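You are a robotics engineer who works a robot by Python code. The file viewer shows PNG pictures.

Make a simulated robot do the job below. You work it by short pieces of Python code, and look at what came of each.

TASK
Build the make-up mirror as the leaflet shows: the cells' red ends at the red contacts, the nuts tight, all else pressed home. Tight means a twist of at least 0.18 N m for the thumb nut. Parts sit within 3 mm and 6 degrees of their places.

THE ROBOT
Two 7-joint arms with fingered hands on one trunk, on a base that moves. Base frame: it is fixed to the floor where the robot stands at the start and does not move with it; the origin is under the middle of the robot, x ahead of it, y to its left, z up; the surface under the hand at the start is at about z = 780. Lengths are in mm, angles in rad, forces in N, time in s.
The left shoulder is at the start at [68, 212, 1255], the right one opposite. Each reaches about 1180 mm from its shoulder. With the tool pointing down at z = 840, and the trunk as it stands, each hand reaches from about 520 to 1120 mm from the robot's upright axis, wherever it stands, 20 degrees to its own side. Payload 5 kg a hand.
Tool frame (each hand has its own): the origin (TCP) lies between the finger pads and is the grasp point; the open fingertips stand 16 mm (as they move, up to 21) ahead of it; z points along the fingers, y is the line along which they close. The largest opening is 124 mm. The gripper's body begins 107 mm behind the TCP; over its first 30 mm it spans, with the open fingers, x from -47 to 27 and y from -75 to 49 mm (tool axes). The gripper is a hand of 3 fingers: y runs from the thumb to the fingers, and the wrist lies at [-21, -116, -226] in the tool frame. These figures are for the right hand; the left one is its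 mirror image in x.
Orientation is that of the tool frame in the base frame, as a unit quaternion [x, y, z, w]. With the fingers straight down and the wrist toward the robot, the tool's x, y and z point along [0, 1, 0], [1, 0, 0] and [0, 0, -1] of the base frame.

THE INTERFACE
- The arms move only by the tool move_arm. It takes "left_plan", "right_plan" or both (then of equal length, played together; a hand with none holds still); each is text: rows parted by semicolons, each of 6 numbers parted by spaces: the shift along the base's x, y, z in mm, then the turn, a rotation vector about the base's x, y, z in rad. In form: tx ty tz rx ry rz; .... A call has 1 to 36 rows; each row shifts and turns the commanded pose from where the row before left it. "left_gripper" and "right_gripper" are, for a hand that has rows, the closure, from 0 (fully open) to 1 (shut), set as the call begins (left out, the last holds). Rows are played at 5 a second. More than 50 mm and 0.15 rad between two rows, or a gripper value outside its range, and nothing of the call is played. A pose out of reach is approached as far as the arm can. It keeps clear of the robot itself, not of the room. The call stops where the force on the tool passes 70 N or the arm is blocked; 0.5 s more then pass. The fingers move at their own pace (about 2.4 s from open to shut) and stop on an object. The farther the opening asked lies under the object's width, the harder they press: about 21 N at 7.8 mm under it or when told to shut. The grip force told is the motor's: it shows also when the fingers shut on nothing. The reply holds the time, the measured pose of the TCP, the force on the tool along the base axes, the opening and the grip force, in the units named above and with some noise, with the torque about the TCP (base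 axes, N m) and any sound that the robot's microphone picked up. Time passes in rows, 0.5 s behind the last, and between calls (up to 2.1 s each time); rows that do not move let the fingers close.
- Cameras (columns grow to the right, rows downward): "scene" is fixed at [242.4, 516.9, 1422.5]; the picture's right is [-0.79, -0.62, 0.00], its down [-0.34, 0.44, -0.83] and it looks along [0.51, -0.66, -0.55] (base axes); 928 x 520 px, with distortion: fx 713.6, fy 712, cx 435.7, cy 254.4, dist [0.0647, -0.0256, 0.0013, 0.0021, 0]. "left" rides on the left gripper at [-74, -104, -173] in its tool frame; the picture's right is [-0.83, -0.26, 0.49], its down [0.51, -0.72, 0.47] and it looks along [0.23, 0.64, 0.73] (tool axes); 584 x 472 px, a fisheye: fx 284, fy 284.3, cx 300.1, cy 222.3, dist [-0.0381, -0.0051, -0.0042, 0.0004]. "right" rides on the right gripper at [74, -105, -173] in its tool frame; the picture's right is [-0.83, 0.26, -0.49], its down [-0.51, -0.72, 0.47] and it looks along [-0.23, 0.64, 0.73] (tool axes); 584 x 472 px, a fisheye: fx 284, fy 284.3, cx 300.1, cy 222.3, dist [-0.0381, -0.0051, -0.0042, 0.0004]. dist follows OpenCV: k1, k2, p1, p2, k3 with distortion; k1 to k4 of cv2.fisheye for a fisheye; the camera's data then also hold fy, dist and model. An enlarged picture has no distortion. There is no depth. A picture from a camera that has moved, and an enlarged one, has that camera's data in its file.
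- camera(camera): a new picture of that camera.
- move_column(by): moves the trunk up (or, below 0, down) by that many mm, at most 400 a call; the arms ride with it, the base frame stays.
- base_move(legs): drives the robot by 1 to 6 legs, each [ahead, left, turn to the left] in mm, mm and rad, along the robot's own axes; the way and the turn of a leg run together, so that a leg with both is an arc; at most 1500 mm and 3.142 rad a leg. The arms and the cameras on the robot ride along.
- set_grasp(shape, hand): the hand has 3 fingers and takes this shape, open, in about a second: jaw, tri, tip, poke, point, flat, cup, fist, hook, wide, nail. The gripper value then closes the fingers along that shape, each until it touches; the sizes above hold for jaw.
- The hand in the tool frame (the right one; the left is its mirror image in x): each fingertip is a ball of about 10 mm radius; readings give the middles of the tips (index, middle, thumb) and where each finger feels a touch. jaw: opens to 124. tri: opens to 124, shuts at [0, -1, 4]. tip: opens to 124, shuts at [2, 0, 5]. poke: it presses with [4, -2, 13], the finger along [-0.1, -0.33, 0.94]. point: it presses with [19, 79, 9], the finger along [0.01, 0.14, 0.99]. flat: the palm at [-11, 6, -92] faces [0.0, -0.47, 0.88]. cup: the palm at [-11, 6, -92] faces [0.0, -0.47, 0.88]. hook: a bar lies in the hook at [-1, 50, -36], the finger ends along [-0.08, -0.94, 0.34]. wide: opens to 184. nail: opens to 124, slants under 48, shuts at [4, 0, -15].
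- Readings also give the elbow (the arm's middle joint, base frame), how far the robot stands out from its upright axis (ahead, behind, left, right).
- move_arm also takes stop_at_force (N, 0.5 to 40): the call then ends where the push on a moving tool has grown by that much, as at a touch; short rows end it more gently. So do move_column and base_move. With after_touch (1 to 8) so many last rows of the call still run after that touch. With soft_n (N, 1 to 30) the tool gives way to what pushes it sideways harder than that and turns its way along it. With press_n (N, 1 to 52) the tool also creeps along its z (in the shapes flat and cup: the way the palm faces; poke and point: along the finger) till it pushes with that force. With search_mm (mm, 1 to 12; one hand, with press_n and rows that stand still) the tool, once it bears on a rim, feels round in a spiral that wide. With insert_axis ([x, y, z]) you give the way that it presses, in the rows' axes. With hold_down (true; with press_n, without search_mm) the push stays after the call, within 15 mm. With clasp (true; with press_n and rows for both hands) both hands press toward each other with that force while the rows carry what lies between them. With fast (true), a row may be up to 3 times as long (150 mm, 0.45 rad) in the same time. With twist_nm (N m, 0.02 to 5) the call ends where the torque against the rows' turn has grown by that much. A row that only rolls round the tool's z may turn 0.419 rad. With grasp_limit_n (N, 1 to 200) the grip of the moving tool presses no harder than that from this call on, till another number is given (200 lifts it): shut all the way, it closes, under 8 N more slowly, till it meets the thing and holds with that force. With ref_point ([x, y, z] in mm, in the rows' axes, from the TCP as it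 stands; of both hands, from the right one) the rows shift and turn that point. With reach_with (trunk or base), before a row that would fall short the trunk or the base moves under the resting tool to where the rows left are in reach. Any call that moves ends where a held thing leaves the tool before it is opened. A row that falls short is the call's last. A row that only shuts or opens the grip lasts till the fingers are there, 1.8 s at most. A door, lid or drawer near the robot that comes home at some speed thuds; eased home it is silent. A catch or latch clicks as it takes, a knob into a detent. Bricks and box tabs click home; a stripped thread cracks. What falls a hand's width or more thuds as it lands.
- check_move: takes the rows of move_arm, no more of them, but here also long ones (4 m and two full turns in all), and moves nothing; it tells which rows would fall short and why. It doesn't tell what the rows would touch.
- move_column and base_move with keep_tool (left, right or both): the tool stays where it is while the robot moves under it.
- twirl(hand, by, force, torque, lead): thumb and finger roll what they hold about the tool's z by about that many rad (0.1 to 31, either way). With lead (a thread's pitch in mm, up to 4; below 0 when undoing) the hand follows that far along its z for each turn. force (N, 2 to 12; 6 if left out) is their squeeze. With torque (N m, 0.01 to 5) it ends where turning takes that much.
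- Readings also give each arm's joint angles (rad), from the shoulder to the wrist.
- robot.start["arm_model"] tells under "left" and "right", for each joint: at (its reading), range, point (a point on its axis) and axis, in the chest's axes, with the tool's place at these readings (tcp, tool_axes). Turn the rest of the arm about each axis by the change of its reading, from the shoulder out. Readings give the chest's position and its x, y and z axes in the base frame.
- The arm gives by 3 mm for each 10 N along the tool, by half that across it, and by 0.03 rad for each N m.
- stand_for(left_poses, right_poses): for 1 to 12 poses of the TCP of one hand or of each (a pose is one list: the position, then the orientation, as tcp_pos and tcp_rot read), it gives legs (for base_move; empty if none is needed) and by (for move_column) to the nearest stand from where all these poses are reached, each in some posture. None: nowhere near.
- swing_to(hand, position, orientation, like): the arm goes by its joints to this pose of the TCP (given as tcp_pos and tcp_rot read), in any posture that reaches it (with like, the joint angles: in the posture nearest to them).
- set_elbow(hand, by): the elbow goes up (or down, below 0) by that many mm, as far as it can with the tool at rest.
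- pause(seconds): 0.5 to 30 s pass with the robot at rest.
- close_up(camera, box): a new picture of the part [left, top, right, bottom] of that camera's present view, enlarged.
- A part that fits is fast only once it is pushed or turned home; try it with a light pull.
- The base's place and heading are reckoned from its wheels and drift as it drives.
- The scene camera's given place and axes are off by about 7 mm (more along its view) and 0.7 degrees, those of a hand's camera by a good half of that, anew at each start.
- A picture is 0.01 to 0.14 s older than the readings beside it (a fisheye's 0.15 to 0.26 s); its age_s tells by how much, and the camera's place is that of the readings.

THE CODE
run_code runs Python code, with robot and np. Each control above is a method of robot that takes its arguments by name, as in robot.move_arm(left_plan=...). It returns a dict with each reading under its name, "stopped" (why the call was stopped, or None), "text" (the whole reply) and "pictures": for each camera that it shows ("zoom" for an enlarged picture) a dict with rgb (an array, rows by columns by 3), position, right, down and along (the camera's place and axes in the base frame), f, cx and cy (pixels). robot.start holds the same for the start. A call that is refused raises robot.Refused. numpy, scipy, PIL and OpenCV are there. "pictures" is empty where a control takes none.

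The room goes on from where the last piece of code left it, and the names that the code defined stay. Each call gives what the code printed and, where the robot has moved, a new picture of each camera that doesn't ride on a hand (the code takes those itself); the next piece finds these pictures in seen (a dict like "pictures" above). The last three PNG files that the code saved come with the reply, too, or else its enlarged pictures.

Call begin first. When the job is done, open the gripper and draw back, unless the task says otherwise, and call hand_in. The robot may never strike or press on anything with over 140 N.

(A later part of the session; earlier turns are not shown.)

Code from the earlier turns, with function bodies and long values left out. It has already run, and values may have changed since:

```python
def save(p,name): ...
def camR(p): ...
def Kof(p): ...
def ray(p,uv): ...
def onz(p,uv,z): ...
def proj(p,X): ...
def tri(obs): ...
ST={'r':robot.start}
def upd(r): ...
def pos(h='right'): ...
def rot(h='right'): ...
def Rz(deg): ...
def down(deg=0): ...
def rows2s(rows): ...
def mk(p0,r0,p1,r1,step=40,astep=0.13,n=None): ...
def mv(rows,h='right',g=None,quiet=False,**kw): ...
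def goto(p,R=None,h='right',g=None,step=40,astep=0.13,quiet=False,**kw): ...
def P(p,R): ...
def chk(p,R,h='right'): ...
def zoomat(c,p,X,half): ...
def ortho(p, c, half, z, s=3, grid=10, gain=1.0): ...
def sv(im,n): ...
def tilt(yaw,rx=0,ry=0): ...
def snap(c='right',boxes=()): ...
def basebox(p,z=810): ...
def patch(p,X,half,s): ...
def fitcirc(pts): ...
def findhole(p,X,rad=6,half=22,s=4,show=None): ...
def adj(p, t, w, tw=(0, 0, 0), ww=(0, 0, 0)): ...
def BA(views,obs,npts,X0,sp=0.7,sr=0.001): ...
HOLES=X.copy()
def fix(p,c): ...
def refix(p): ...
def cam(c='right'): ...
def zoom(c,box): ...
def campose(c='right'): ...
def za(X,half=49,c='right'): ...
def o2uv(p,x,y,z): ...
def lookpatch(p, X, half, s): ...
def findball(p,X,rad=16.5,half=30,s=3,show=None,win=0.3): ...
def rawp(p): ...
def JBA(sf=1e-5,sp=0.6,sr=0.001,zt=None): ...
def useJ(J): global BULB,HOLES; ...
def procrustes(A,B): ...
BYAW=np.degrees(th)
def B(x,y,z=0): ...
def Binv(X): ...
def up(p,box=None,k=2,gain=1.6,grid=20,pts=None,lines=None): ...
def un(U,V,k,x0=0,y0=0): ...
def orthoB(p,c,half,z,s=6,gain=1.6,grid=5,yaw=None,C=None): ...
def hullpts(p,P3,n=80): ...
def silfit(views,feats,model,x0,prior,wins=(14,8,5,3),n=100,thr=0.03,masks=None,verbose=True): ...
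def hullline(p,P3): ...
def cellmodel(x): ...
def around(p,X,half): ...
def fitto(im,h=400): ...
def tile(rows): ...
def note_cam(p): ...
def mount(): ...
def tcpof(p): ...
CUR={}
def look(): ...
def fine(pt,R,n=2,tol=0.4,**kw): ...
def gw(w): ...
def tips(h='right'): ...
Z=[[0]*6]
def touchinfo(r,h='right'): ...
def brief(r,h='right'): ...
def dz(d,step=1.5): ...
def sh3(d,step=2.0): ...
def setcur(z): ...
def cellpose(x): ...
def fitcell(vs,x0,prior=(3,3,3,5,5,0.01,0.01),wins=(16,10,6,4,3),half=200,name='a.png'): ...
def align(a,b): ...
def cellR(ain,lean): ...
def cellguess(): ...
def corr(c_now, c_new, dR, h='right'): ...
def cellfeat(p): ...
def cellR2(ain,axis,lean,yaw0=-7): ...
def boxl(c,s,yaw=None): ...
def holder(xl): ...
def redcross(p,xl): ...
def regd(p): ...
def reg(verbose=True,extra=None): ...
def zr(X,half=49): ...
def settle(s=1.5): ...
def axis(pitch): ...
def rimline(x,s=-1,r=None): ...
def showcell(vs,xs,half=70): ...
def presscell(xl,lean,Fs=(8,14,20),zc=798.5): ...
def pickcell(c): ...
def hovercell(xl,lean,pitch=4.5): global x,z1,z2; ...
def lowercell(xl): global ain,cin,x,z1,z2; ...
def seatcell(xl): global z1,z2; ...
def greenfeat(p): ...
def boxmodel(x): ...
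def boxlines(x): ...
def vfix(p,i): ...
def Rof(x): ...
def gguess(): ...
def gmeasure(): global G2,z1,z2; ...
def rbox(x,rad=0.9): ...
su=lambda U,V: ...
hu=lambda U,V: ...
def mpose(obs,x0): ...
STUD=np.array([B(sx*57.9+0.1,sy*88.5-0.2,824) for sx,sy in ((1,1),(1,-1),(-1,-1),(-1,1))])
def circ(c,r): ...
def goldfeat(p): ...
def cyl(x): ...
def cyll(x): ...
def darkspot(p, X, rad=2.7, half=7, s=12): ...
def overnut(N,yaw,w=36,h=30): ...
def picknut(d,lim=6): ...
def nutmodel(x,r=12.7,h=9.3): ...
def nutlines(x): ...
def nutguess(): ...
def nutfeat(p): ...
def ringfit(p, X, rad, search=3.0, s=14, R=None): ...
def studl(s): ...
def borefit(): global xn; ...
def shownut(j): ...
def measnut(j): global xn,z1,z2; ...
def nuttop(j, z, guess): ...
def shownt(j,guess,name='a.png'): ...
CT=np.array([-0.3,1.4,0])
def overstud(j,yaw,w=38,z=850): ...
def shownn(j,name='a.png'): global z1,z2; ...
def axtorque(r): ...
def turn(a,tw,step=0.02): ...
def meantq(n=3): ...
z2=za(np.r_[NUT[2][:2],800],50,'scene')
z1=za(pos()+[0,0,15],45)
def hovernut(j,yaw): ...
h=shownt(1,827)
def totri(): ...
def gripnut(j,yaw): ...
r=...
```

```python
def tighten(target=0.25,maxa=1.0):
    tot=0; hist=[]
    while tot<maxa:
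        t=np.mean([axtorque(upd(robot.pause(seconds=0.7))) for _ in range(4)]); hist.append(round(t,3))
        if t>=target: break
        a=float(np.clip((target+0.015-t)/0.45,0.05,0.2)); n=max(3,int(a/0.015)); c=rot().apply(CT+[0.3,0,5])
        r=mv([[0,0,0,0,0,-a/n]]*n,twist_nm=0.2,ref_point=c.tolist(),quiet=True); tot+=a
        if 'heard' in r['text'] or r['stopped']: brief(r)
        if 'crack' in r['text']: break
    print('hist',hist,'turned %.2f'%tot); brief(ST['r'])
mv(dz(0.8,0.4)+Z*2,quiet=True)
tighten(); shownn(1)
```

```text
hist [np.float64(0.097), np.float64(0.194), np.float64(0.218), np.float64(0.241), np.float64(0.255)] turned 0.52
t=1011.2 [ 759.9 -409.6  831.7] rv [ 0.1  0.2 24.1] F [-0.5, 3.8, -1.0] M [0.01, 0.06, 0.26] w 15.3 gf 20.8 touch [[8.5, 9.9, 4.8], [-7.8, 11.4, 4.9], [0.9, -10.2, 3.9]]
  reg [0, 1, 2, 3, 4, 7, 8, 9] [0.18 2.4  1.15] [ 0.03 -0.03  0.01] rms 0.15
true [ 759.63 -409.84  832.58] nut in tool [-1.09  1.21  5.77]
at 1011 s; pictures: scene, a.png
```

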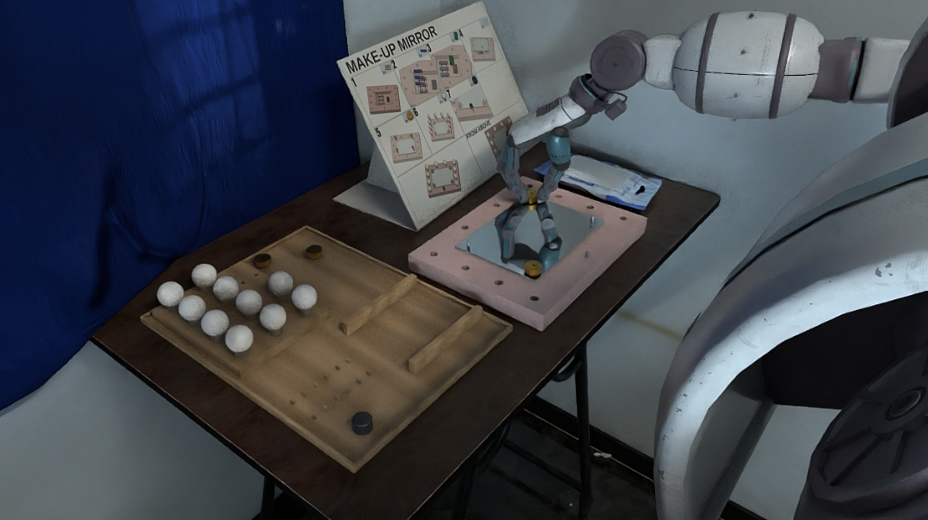

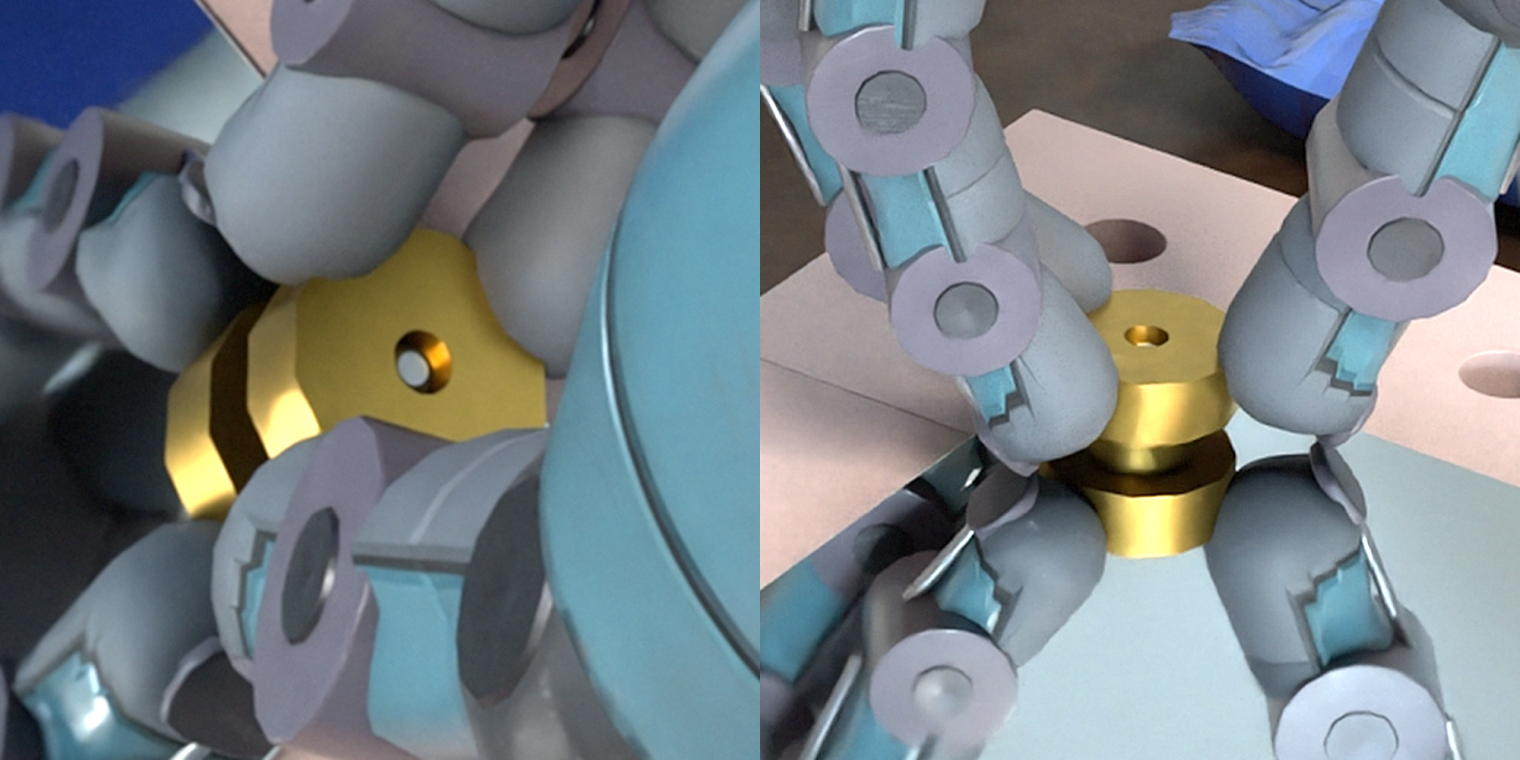

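```python
def release_tri():
    mv(Z*8,g=gw(40),quiet=True); meantq(3); mv(dz(10,2.5)+dz(65,10),quiet=True)
def tonail():
    upd(robot.set_grasp(shape='nail',hand='right')); settle(1.5)
    mv(Z*10,g=gw(36),quiet=True); print(tips().tolist())
NZ=798.6
def downtonut(N,yaw):
    global z1,z2
    z1,d=overnut(N,yaw)
    if np.hypot(*d[:2])>9: return
    mv(sh3([d[0],d[1],-8],2.5)+Z*2,quiet=True); settle(1.5)
    z1=za(np.r_[N[:2],NZ],45); setcur(z1); a,sc=darkspot(z1,np.r_[N[:2],NZ]); mid=tips()[[0,2]].mean(0); d=a-(CUR['p']+CUR['R'].apply(mid)); print(a,sc,d)
    if np.hypot(*d[:2])<3:
        mv(sh3([d[0],d[1],-4],2.5)+Z*2,quiet=True)
        r=mv(dz(-30,1.5),stop_at_force=2); print(tips())
    z1=za(np.r_[N[:2],NZ],45); z2=za(np.r_[N[:2],800],50,'scene')
    sv(tile([[fitto(up(z1,[0,0,z1['rgb'].shape[1],z1['rgb'].shape[0]],1,grid=0,gain=2.2),600),fitto(up(z2,[100,0,828,520],1,grid=0,gain=2.2),600)]]),'a.png')
release_tri(); tonail()
goto([770,-200,905],down(10),quiet=True); goto([880,-110,905],down(-15),quiet=True)
downtonut(np.array([967.5,-100,NZ]),-15)
```

```text
torque [ 0.01 -0.01  0.  ]
[[3.8, 28.5, -15.0], [-12.8, -5.0, -57.3], [2.9, -29.9, -15.8]]
t=1036.6 [ 965.  -105.3  811.2] rv [  0.4  -0.4 -14.7] F [0.3, 0.1, -0.2] M [0.01, -0.03, 0.03] w 35.7 gf 0.0 touch None
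[[  3.8  28.5 -15. ]
 [-13.3  -3.9 -57.4]
 [  2.9 -29.9 -15.8]]
[ 968.4  -100.93  798.6 ] 0.9474814534187317
offset [  3.83   4.01 -29.82]
[968.23 -98.68 798.6 ] 0.9482571482658386 [ -2.16   0.64 -19.5 ]
t=1043.8 [ 968.7 -101.8  781.2] rv [  0.6  -0.4 -14.7] F [-0.1, 1.1, 1.4] M [-0.02, 0.0, 0.0] w 35.4 gf 0.1 touch [[9.5, 23.5, -4.5], None, None]
    >> stopped in row 15 (right hand): the force on the tool changed by as much as was asked
[[  3.8  28.5 -15. ]
 [-13.3  -3.9 -57.4]
 [  2.7 -28.4 -16. ]]
at 1044 s; pictures: scene, a.png
```

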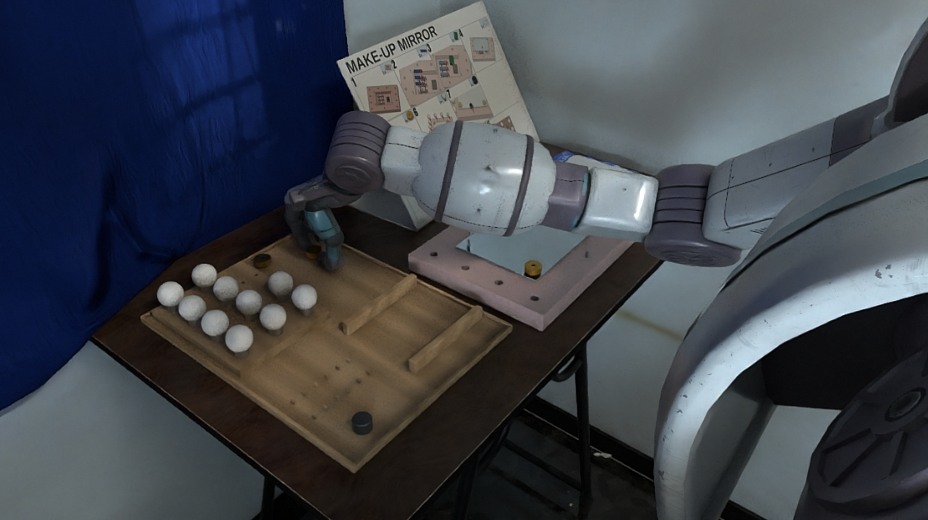

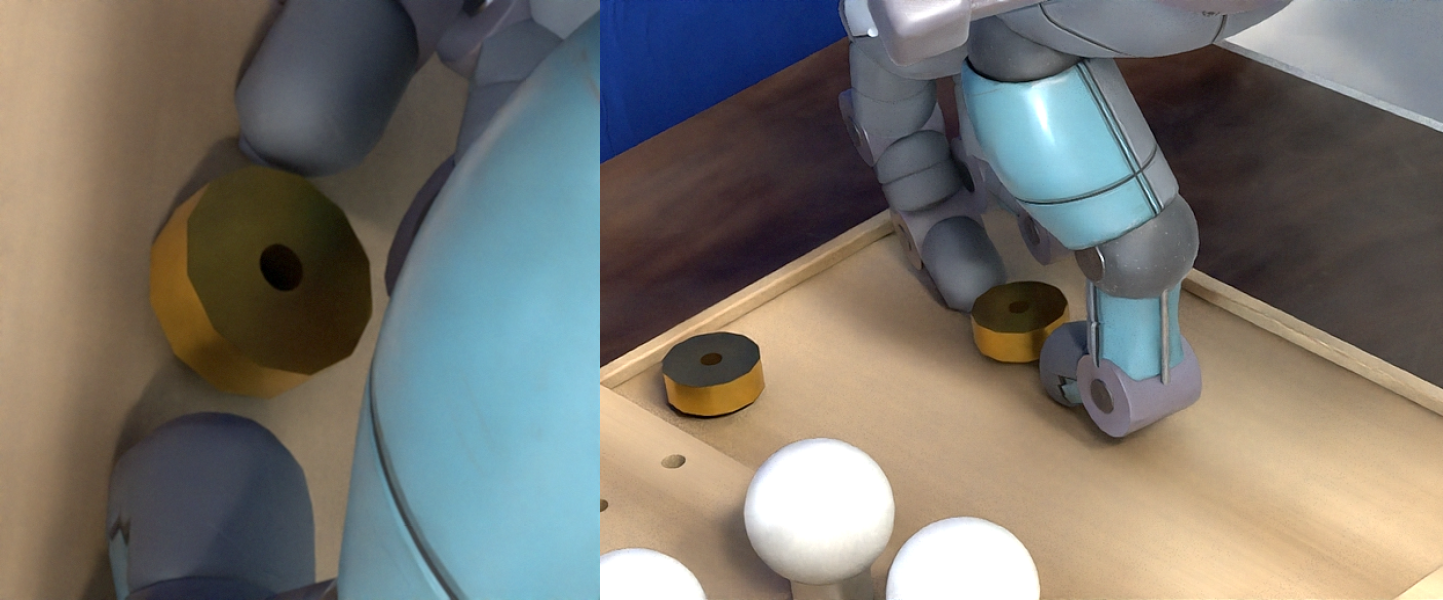

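```python
def pinchlift():
    r=mv(Z*3,press_n=3,quiet=True)
    r=mv(Z*9,g=1.0,grasp_limit_n=7,press_n=3)
    r=mv(dz(32,8)+Z*3); return r['right_grip_width']>14
if pinchlift():
    goto([pos()[0],pos()[1],885],None,step=15,quiet=True)
    goto([770,-200,885],down(25),step=25,astep=0.1,quiet=True)
    nin=np.array([4.5,-3,-16.0])
    hovernut(2,60); measnut(2); print(Binv(STUD[2]))
```

```text
t=1047.4 [ 968.2 -100.5  780. ] rv [  0.6  -0.6 -14.8] F [0.1, 0.1, 3.8] M [0.0, -0.04, -0.06] w 19.4 gf 7.5 touch [[6.4, 10.9, -13.3], None, [3.1, -13.5, -17.7]]
t=1048.9 [ 966.7 -101.9  810.2] rv [  0.5  -0.5 -14.8] F [0.1, -0.4, -0.5] M [0.04, -0.04, -0.01] w 18.6 gf 6.8 touch [[4.3, 11.3, -14.8], None, [4.2, -13.2, -18.0]]
t=1059.0 [ 651.8 -409.9  827.7] rv [-0.2  0.3 60.2] F [-0.8, 0.2, 0.6] M [-0.03, 0.01, -0.01] w 18.3 gf 7.3 touch [[4.5, 10.1, -15.7], None, [5.0, -14.1, -16.4]]
  reg [2, 3, 6, 9] [-0.24  2.24  0.1 ] [ 0.05  0.02 -0.03] rms 0.20
guess [-56.67 -89.37 843.83] [-0.58 -0.01]
fit [ 647.19 -409.28  843.56   -1.46    2.69] n [107, 115] medres 1.18
[-55.96 -89.94 843.56] [-1.46  2.69]
bore [-56.52 -90.26 843.9 ] err [0.32 0.32] 4.0 4.4
[-57.8 -88.7 824. ]
at 1059 s; pictures: scene, a.png
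```

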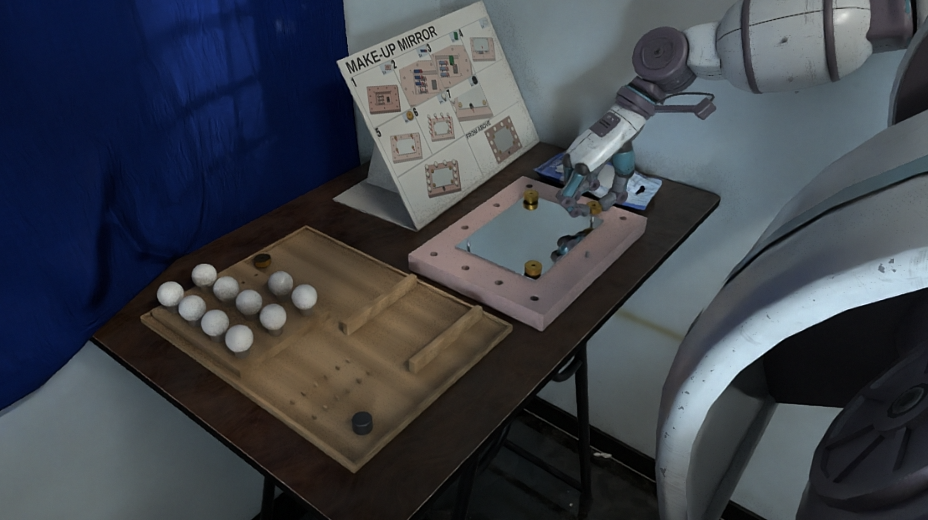

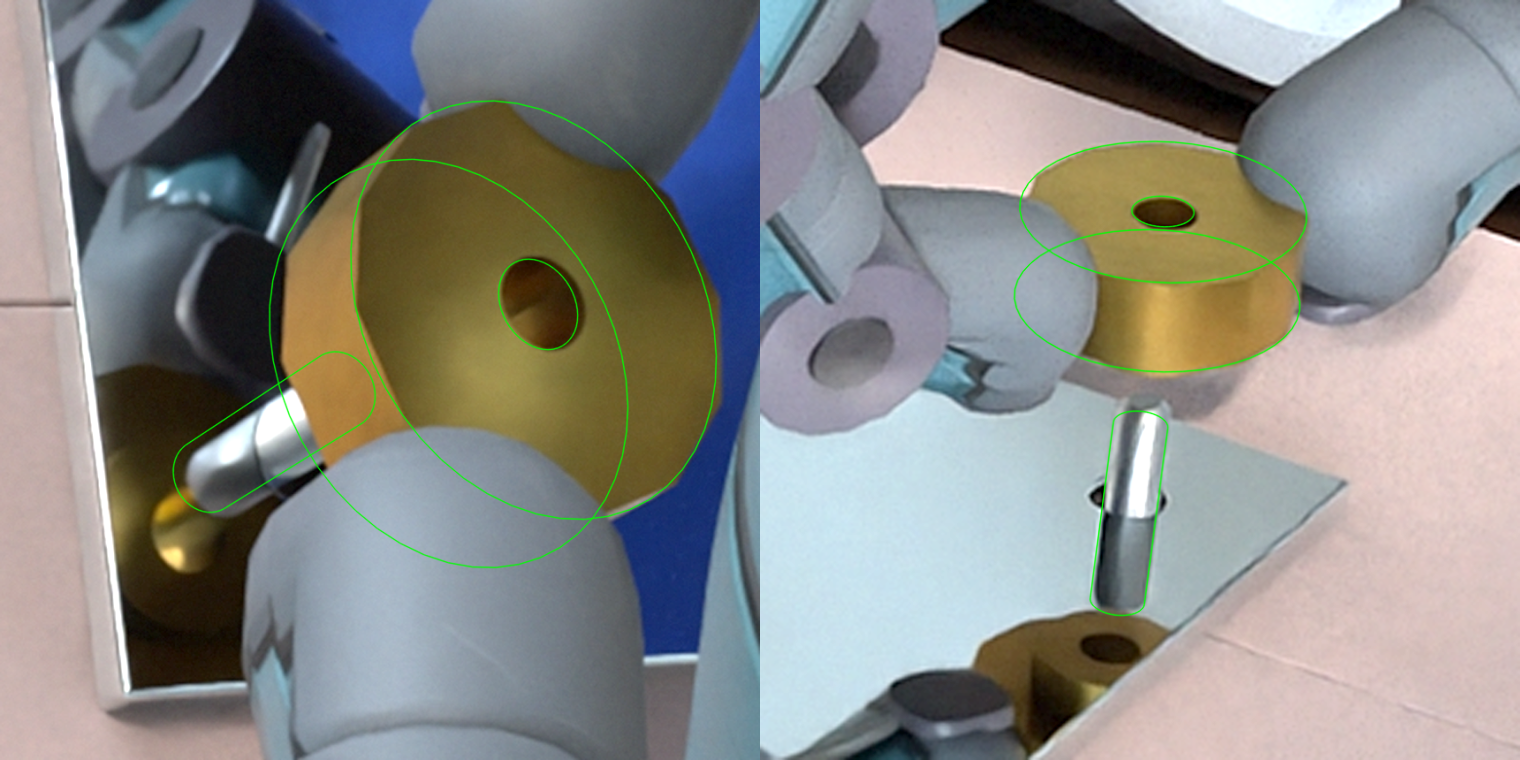

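```python
d=Rz(BYAW).apply([-1.0,1.4,0])
mv(sh3(d+[0,0,-3.5],1.0)+Z*4); settle(1.5); measnut(2)
```

```text
t=1060.6 [ 651.1 -408.8  824.5] rv [-0.2  0.3 60.2] F [-0.3, 0.8, -0.3] M [-0.02, -0.01, -0.02] w 18.3 gf 7.0 touch [[3.7, 10.9, -14.9], None, [5.4, -13.7, -15.7]]
  reg [3, 6, 9] [0.42 2.31 1.66] [ 0.01 -0.02 -0.02] rms 0.09
guess [-58.05 -87.93 841.27] [-0.53  0.13]
fit [ 645.9  -407.68  840.93   -2.01    3.16] n [102, 116] medres 0.85
[-57.27 -88.36 840.93] [-2.01  3.16]
bore [-57.86 -88.74 841.27] err [0.29 0.29] 3.8 4.4
at 1062 s; pictures: scene, a.png
```

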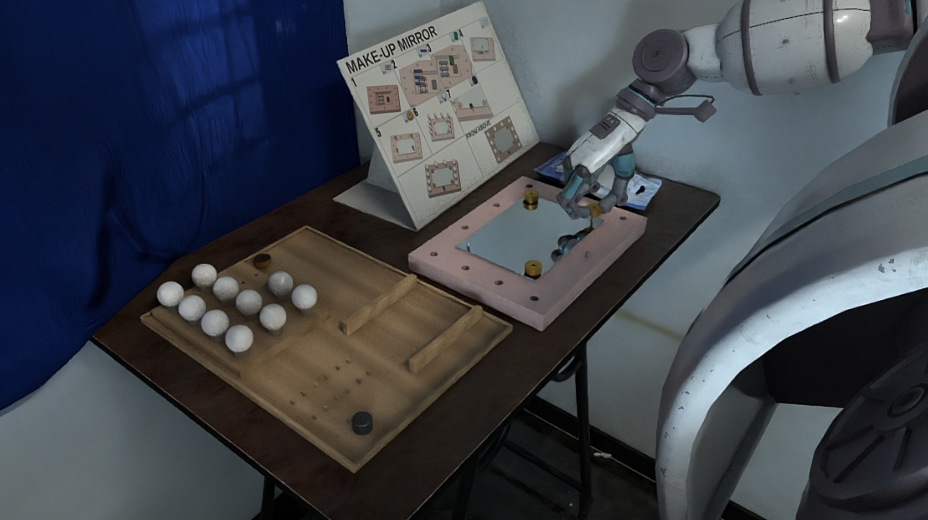

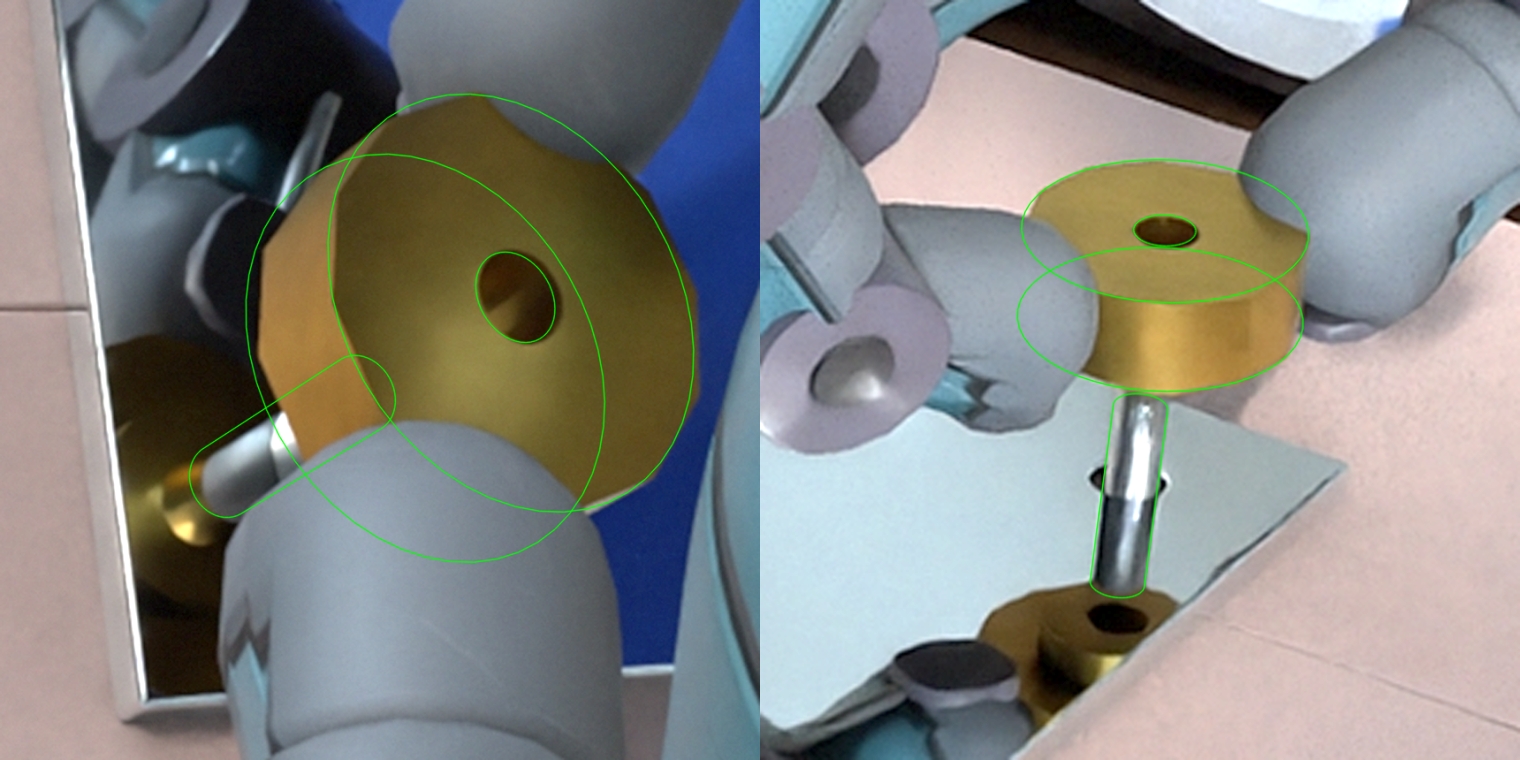

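```python
def lowernut(j,n=11.5):
    r=mv(dz(-n,0.6),stop_at_force=2.5); r=mv(Z*6,press_n=2.0); return r['right_tcp_pos'][2]<816
def rundown(j):
    h=shownt(j,830.2)
    if not 829.3<h<831: print('height?'); return False
    r=upd(robot.twirl(hand='right',by=6.28,lead=0.6,force=6,torque=0.06)); brief(r); h=shownt(j,829)
    if not 828<h<829.7: return False
    for k in range(3):
        r=upd(robot.twirl(hand='right',by=float(np.clip((h-826.7)/1.13*6.28+1.5,2,15)),lead=0.45,force=6,torque=0.07)); brief(r); h=shownt(j,827)
        if h<827.0 and r['stopped'] or h<826.85: break
        if r['right_touch']: mv(dz(1.0,0.5)+Z*3,quiet=True)
    return h<827.1
if lowernut(2): print(rundown(2))
else: measnut(2)
```

```text
t=1067.1 [ 651.5 -409.1  813.8] rv [-0.3  0.3 60.3] F [0.0, -2.4, 0.0] M [0.04, 0.02, 0.01] w 18.8 gf 7.0 touch [[4.8, 10.0, -14.9], None, [4.0, -14.5, -16.3]]
    >> stopped in row 20 (right hand): the force on the tool changed by as much as was asked
t=1068.4 [ 650.2 -409.   812.3] rv [-0.3  0.3 60.3] F [0.2, -3.5, 2.3] M [0.07, 0.08, 0.06] w 19.4 gf 7.4 touch [[4.5, 9.3, -16.1], None, [4.1, -14.7, -17.1]]
nut top 830.21 off 0.16 sc 5.0
t=1092.8 [ 652.1 -407.8  811.3] rv [-0.2  0.3 60.3] F [0.9, 0.6, -0.5] M [0.0, 0.0, 0.03] w 26.8 gf 0.0 touch None
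    >> fingers rolled: 6.248 | strokes: 12
nut top 829.10 off 0.15 sc 4.9
t=1129.0 [ 652.1 -407.7  810.8] rv [-0.2  0.3 60.3] F [-0.5, 0.3, -0.2] M [0.01, 0.0, 0.03] w 28.2 gf 0.0 touch None
    >> fingers rolled: 9.704 | strokes: 17 | stopped: the twist at the wrist rose to the torque asked for
nut top 827.37 off 0.19 sc 3.5
Traceback (most recent call last):
  File "code134", line 13, in <module>
    if lowernut(2): print(rundown(2))
                          ~~~~~~~^^^
  File "code134", line 11, in rundown
    if r['right_touch']: mv(dz(1.0,0.5)+Z*3,quiet=True)
       ~^^^^^^^^^^^^^^^
KeyError: 'right_touch'
at 1129 s; pictures: scene, a.png
```

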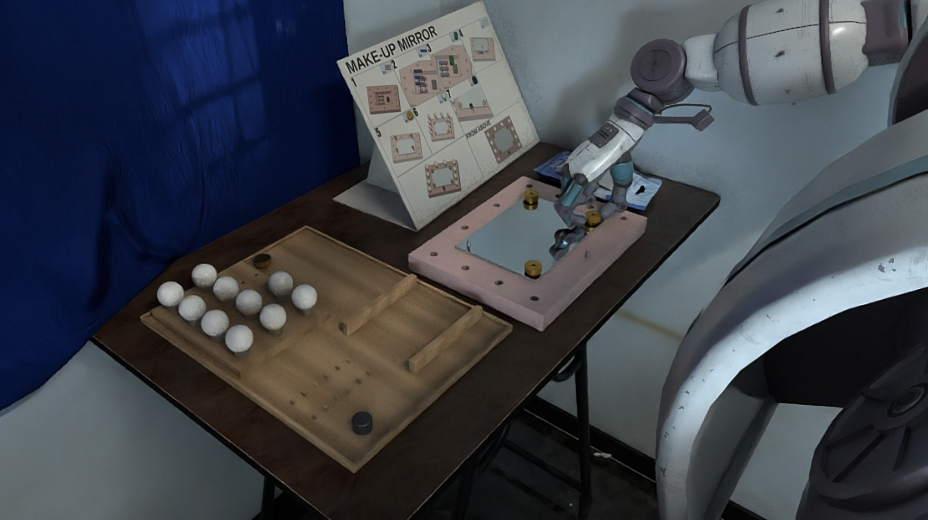

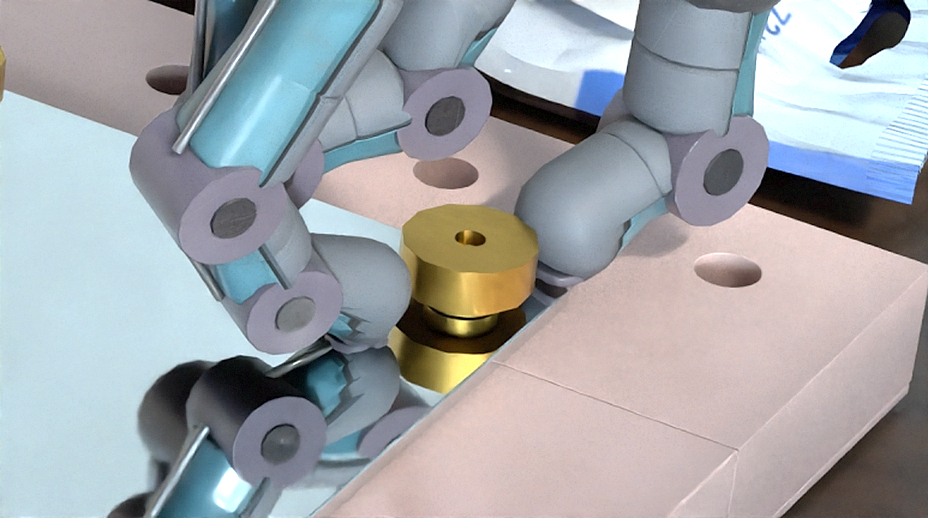

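```python
mv(dz(1.0,0.5)+Z*3,quiet=True)
r=upd(robot.twirl(hand='right',by=5.5,lead=0.1,force=6,torque=0.07)); brief(r); h=shownt(2,827)
```

```text
t=1145.8 [ 651.7 -407.2  810.9] rv [-0.2  0.3 60.3] F [-0.1, -0.7, -0.3] M [-0.01, -0.02, 0.02] w 26.6 gf 0.0 touch None
    >> fingers rolled: 3.124 | strokes: 6 | stopped: the twist at the wrist rose to the torque asked for
nut top 826.91 off 0.17 sc 3.3
at 1146 s; pictures: scene, a.png
```

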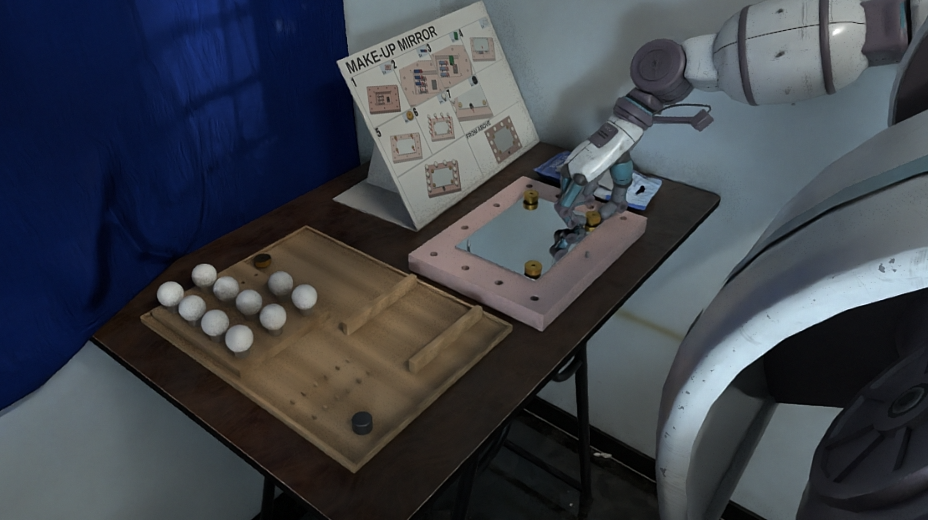

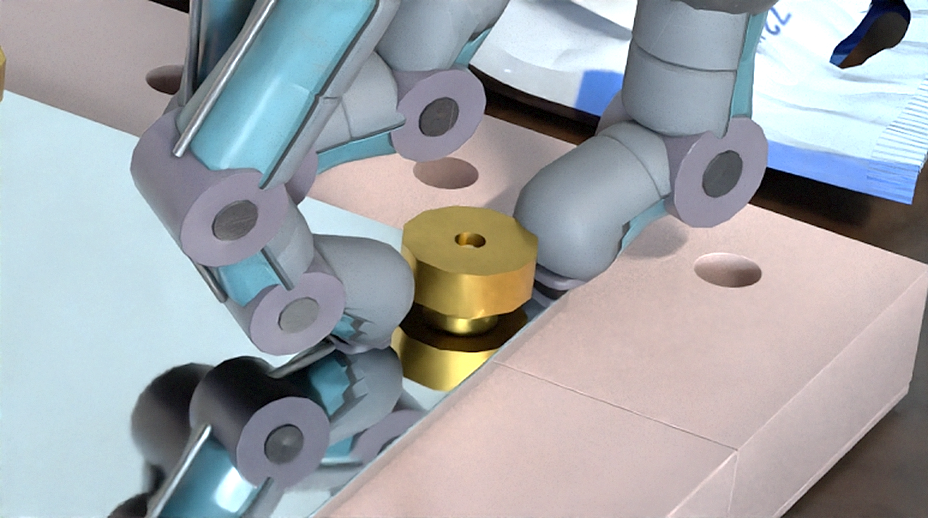

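```python
print({k:v for k,v in ST['r'].items() if 'elbow' in k})
totri()
if gripnut(2,78):
    mv(dz(0.6,0.3)+Z*2,quiet=True)
    r,r2=turn(-0.5,0.17); tighten(maxa=0.9)
shownn(2); print({k:v for k,v in ST['r'].items() if 'elbow' in k})
```

```text
{'left_elbow': [323.0, 741.9, 1037.0], 'right_elbow': [198.6, -556.1, 1189.2]}
[[12.3, 28.4, 5.5], [-11.5, 28.5, 4.9], [1.0, -30.1, 4.3]]
  reg [2, 6, 7, 8, 9] [-1.48  2.21 -0.45] [ 0.03  0.02 -0.02] rms 0.25
d [-0.3   0.55  0.  ] true z 849.6299883782874
t=1165.4 [ 646.7 -410.8  830.9] rv [ 0.2  0.2 77.8] F [1.0, 0.1, 0.6] M [0.02, 0.02, 0.01] w 37.4 gf 0.1 touch [[17.5, 29.1, 15.7], None, None]
    >> stopped in row 11 (right hand): the force on the tool changed by as much as was asked
  reg [6, 7, 9] [-0.99  1.85 -0.2 ] [-0.    0.01 -0.01] rms 0.10
nut in tool [-0.89  2.06  5.16]
t=1170.7 [ 646.5 -411.2  830.3] rv [ 0.2  0.  77.6] F [0.0, 2.1, 2.0] M [0.04, -0.02, -0.03] w 14.9 gf 21.1 touch [[9.0, 11.5, 6.3], [-8.8, 12.2, 4.5], [-1.4, -10.3, 3.2]]
t=1171.7 [ 646.5 -411.2  830.4] rv [ 0.2  0.  77.6] F [0.3, 2.3, 1.7] M [0.06, -0.08, -0.05] w 14.9 gf 20.8 touch [[9.3, 11.0, 5.9], [-8.8, 11.8, 5.0], [-0.8, -9.7, 2.6]]
t=1178.2 [ 643.8 -409.4  831.8] rv [ 0.1  0.3 49.3] F [-0.1, 3.4, 0.2] M [-0.01, 0.04, 0.14] w 15.7 gf 21.1 touch [[8.0, 9.8, 4.8], [-8.3, 13.3, 3.6], [-0.3, -8.1, 4.2]]
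t=1179.2 [ 644.  -409.6  831.7] rv [ 0.2  0.2 49.3] F [-0.5, 3.6, 0.3] M [0.07, 0.01, 0.07] w 15.7 gf 20.8 touch [[7.7, 10.8, 4.5], [-8.2, 12.7, 3.8], [0.2, -9.6, 3.5]]
axis torque 0.065 [[12.9, 14.5, 4.7], [-13.5, 17.5, 4.0], [0.0, -16.6, 2.3]]
hist [np.float64(0.092), np.float64(0.104), np.float64(0.108), np.float64(0.183), np.float64(0.143)] turned 0.98
t=1207.5 [ 645.5 -407.8  832.3] rv [ 0.1  0.1 -6.7] F [-0.3, 7.8, -1.0] M [0.08, 0.04, 0.2] w 14.4 gf 21.6 touch [[6.3, 10.5, 5.8], [-8.6, 11.9, 4.4], [0.4, -10.2, 4.0]]
  reg [0, 1, 2, 3, 4, 5] [-1.77  0.49  0.62] [-0.08 -0.1   0.16] rms 0.31
true [ 644.02 -407.2   832.83] nut in tool [-0.64  1.44  6.03]
{'left_elbow': [323.1, 741.2, 1037.7], 'right_elbow': [401.2, -438.4, 1483.4]}
at 1208 s; pictures: scene, a.png
```

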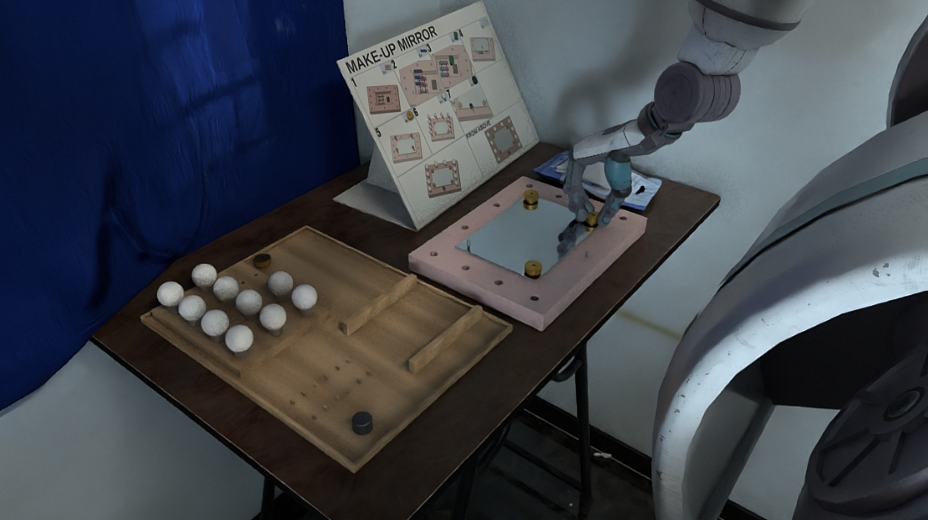

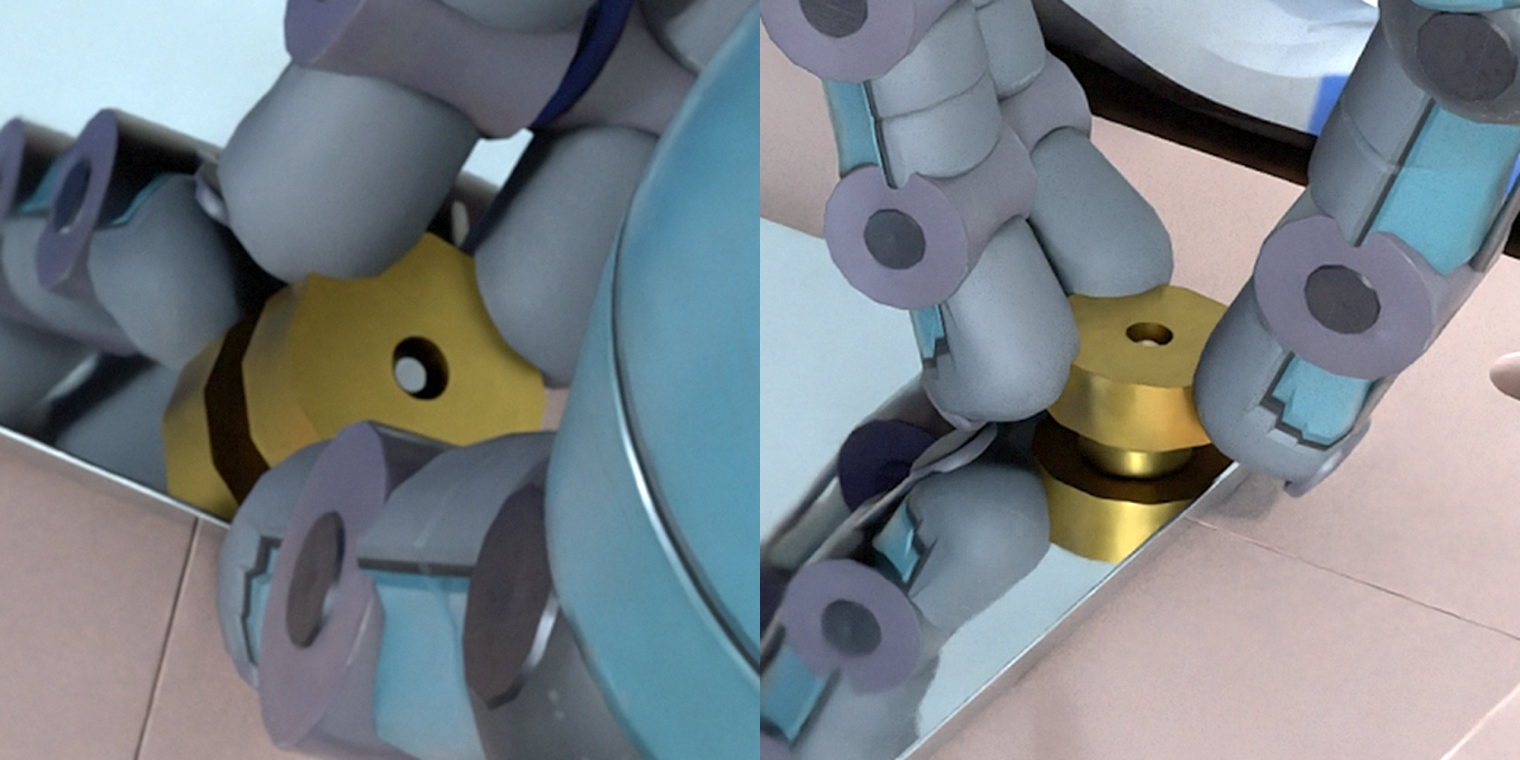

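```python
mv(Z*8,g=gw(40)); meantq(2); mv(dz(10,2.5)+dz(50,10),quiet=True)
def basecheck(js=(0,1,2,3,4,5,6,7,8,9)):
    out=[]
    zs=[za(HOLES[[2,3]].mean(0),55,'scene'),za(HOLES[[6,7,8,9]].mean(0),55,'scene'),za(HOLES[[0,1,4]].mean(0),55,'scene')]
    for j in js:
        for z in zs:
            uv=proj(z,HOLES[j])
            if 40<uv[0]<888 and 30<uv[1]<490:
                Xn,rad,rs_,sc=findhole(z,HOLES[j],rad=5.8,half=15)
                if sc>0.6: print(j,(Xn-HOLES[j])[:2].round(2),round(rad,2),round(rs_,2),round(sc,2)); out.append((j,Xn)); break
    return out
goto(pos()+[0,0,10],down(70),quiet=True); settle(1.5)
o=basecheck(); print({k:v for k,v in ST['r'].items() if 'elbow' in k})
```

```text
t=1211.2 [ 645.4 -406.9  831.5] rv [ 0.3  0.  -6.2] F [0.5, 0.1, -0.3] M [0.0, -0.03, -0.02] w 40.9 gf 0.0 touch None
torque [-0.   -0.01]
0 [-0.13 -0.15] 6.13 0.14 0.86
1 [-0.08 -0.21] 6.14 0.13 0.88
2 [-0.71  0.28] 5.42 0.55 0.87
3 [-0.17 -0.18] 6.06 0.1 0.84
4 [-0.22  0.05] 6.18 0.06 0.86
5 [-0.26  0.08] 6.15 0.13 0.86
6 [-0.14 -0.13] 6.23 0.06 0.85
7 [ 0.05 -0.25] 6.18 0.11 0.83
8 [-0.06 -0.41] 6.26 0.04 0.88
9 [-0.3  -0.12] 5.76 0.29 0.81
{'left_elbow': [323.3, 739.3, 1036.8], 'right_elbow': [202.3, -560.9, 1251.2]}
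at 1219 s; pictures: scene, 1082_zoom.png, 1083_zoom.png, 1084_zoom.png
```

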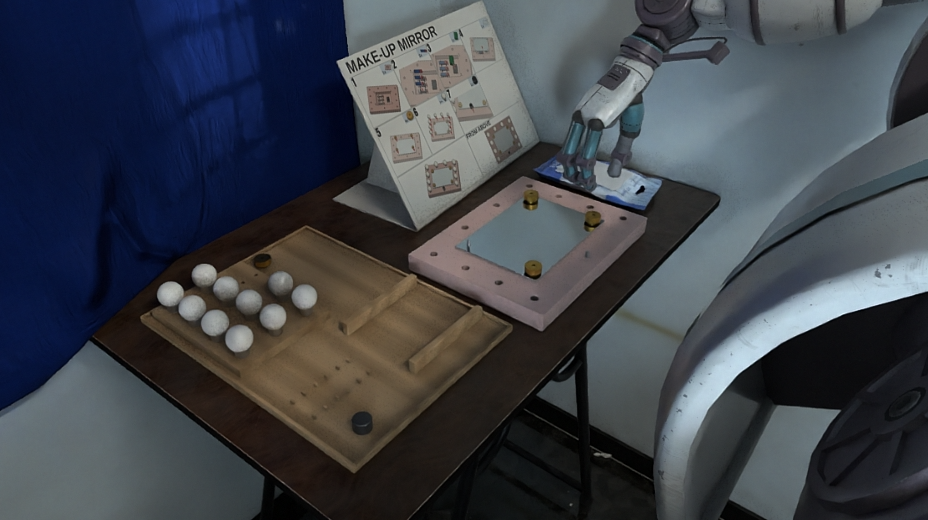

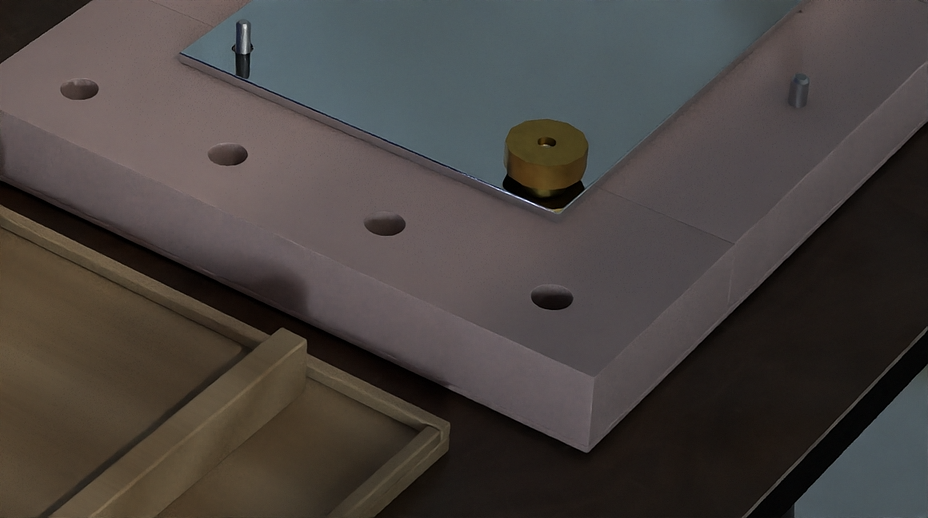

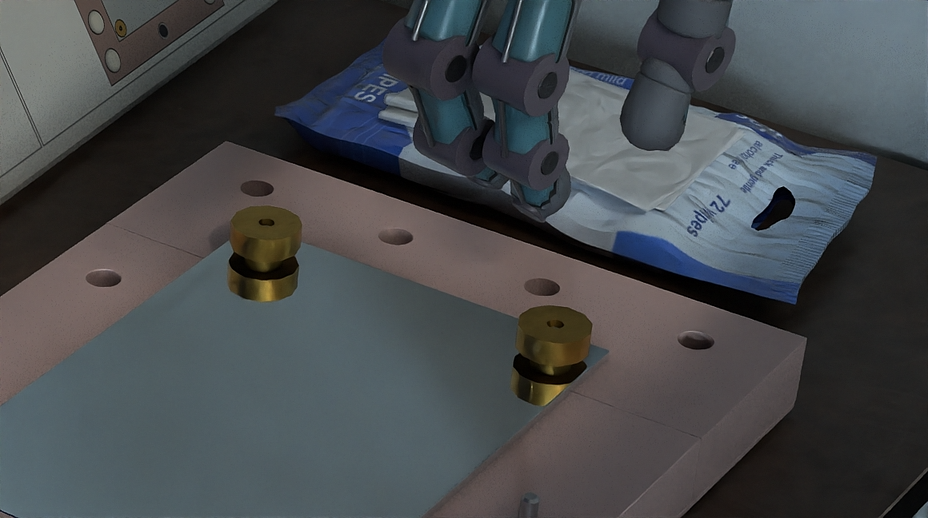

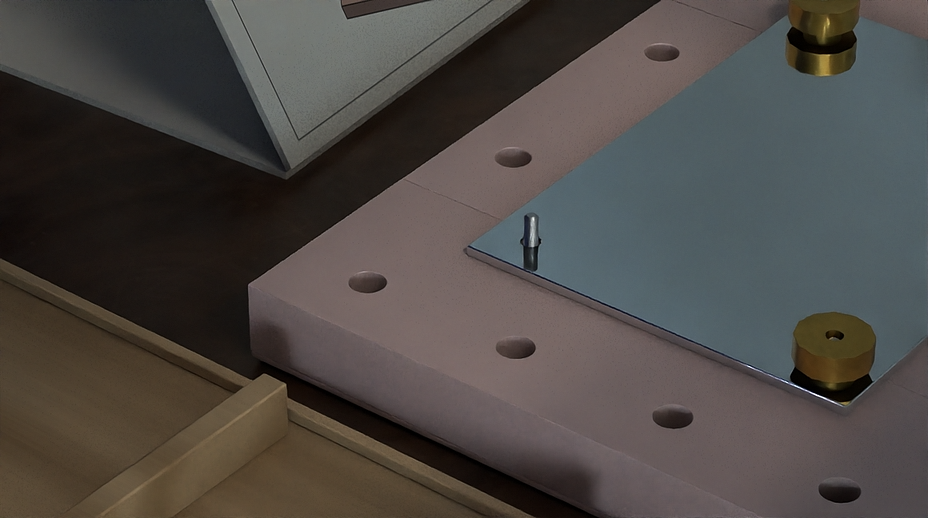

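```python
def tighten(target=0.25,maxa=1.0):
    tot=0; hist=[]
    while True:
        rs=[upd(robot.pause(seconds=0.6)) for _ in range(5)]
        t=np.mean([axtorque(r) for r in rs]); F=np.mean([r['right_ft_force'] for r in rs],0); hist.append((round(float(t),3),F.round(1).tolist()))
        if t>=target or tot>maxa: break
        a=float(np.clip((target+0.015-t)/0.45,0.05,0.2)); n=max(3,int(a/0.015)); c=rot().apply(CT+[0.3,0,5])
        s=np.clip(np.r_[F[:2]*0.15,0],-1,1)/n
        r=mv([[s[0],s[1],0,0,0,-a/n]]*n,twist_nm=0.22,ref_point=c.tolist(),quiet=True); tot+=a
        if 'heard' in r['text'] or r['stopped']: brief(r)
        if 'crack' in r['text']: break
    print('hist',hist,'turned %.2f'%tot); brief(ST['r'])
if gripnut(2,72):
    mv(dz(0.6,0.3)+Z*2,quiet=True); tighten(maxa=0.85)
shownn(2)
```

```text
reg [3, 7, 9] [-0.26  2.6   0.31] [ 0.02 -0.01 -0.05] rms 0.20
d [1.64 0.07 0.  ] true z 853.9661125678066
t=1228.9 [ 646.4 -410.2  831. ] rv [-0.2  0.  71.9] F [0.5, 0.0, 1.4] M [0.1, 0.01, 0.0] w 39.0 gf 0.1 touch [[18.4, 28.5, 16.0], None, None]
  reg [7, 9] [-0.57  1.48  0.1 ] [-0.    0.   -0.01] rms 0.06
nut in tool [-0.41  0.07  5.04]
t=1235.2 [ 644.8 -412.2  830.9] rv [-0.1 -0.1 71.8] F [-1.4, 0.4, 2.9] M [0.08, 0.03, 0.03] w 18.6 gf 21.1 touch [[9.4, 15.8, 8.0], [-9.7, 12.9, 4.1], [0.4, -7.9, 2.7]]
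t=1236.2 [ 644.8 -412.2  830.9] rv [-0.1 -0.1 71.8] F [-1.4, 0.9, 2.5] M [0.11, 0.02, 0.02] w 18.6 gf 21.0 touch [[8.1, 15.9, 8.0], [-8.7, 12.5, 3.3], [0.1, -8.0, 2.6]]
hist [(0.045, [-1.4, 2.3, 0.2]), (0.106, [-3.7, -0.4, 2.5]), (0.095, [-3.2, 5.5, 1.8]), (0.247, [-4.1, 3.2, 0.4]), (0.24, [-3.0, 0.5, 3.1]), (0.246, [-2.3, 0.6, 0.8]), (0.232, [-1.6, 2.5, 0.4]), (0.257, [-0.4, 2.3, 0.2])] turned 0.83
t=1273.5 [ 640.9 -409.3  830.1] rv [ 0.   0.2 25. ] F [-0.4, 2.5, 0.7] M [0.09, -0.07, 0.28] w 17.2 gf 20.6 touch [[7.4, 13.2, 5.5], [-9.3, 15.0, 4.6], [0.3, -7.2, 2.6]]
  reg [3, 9] [-0.31  2.32  0.32] [ 0.01 -0.   -0.01] rms 0.04
true [ 641.28 -407.57  831.68] nut in tool [-2.11  3.55  4.86]
at 1273 s; pictures: scene, a.png
```

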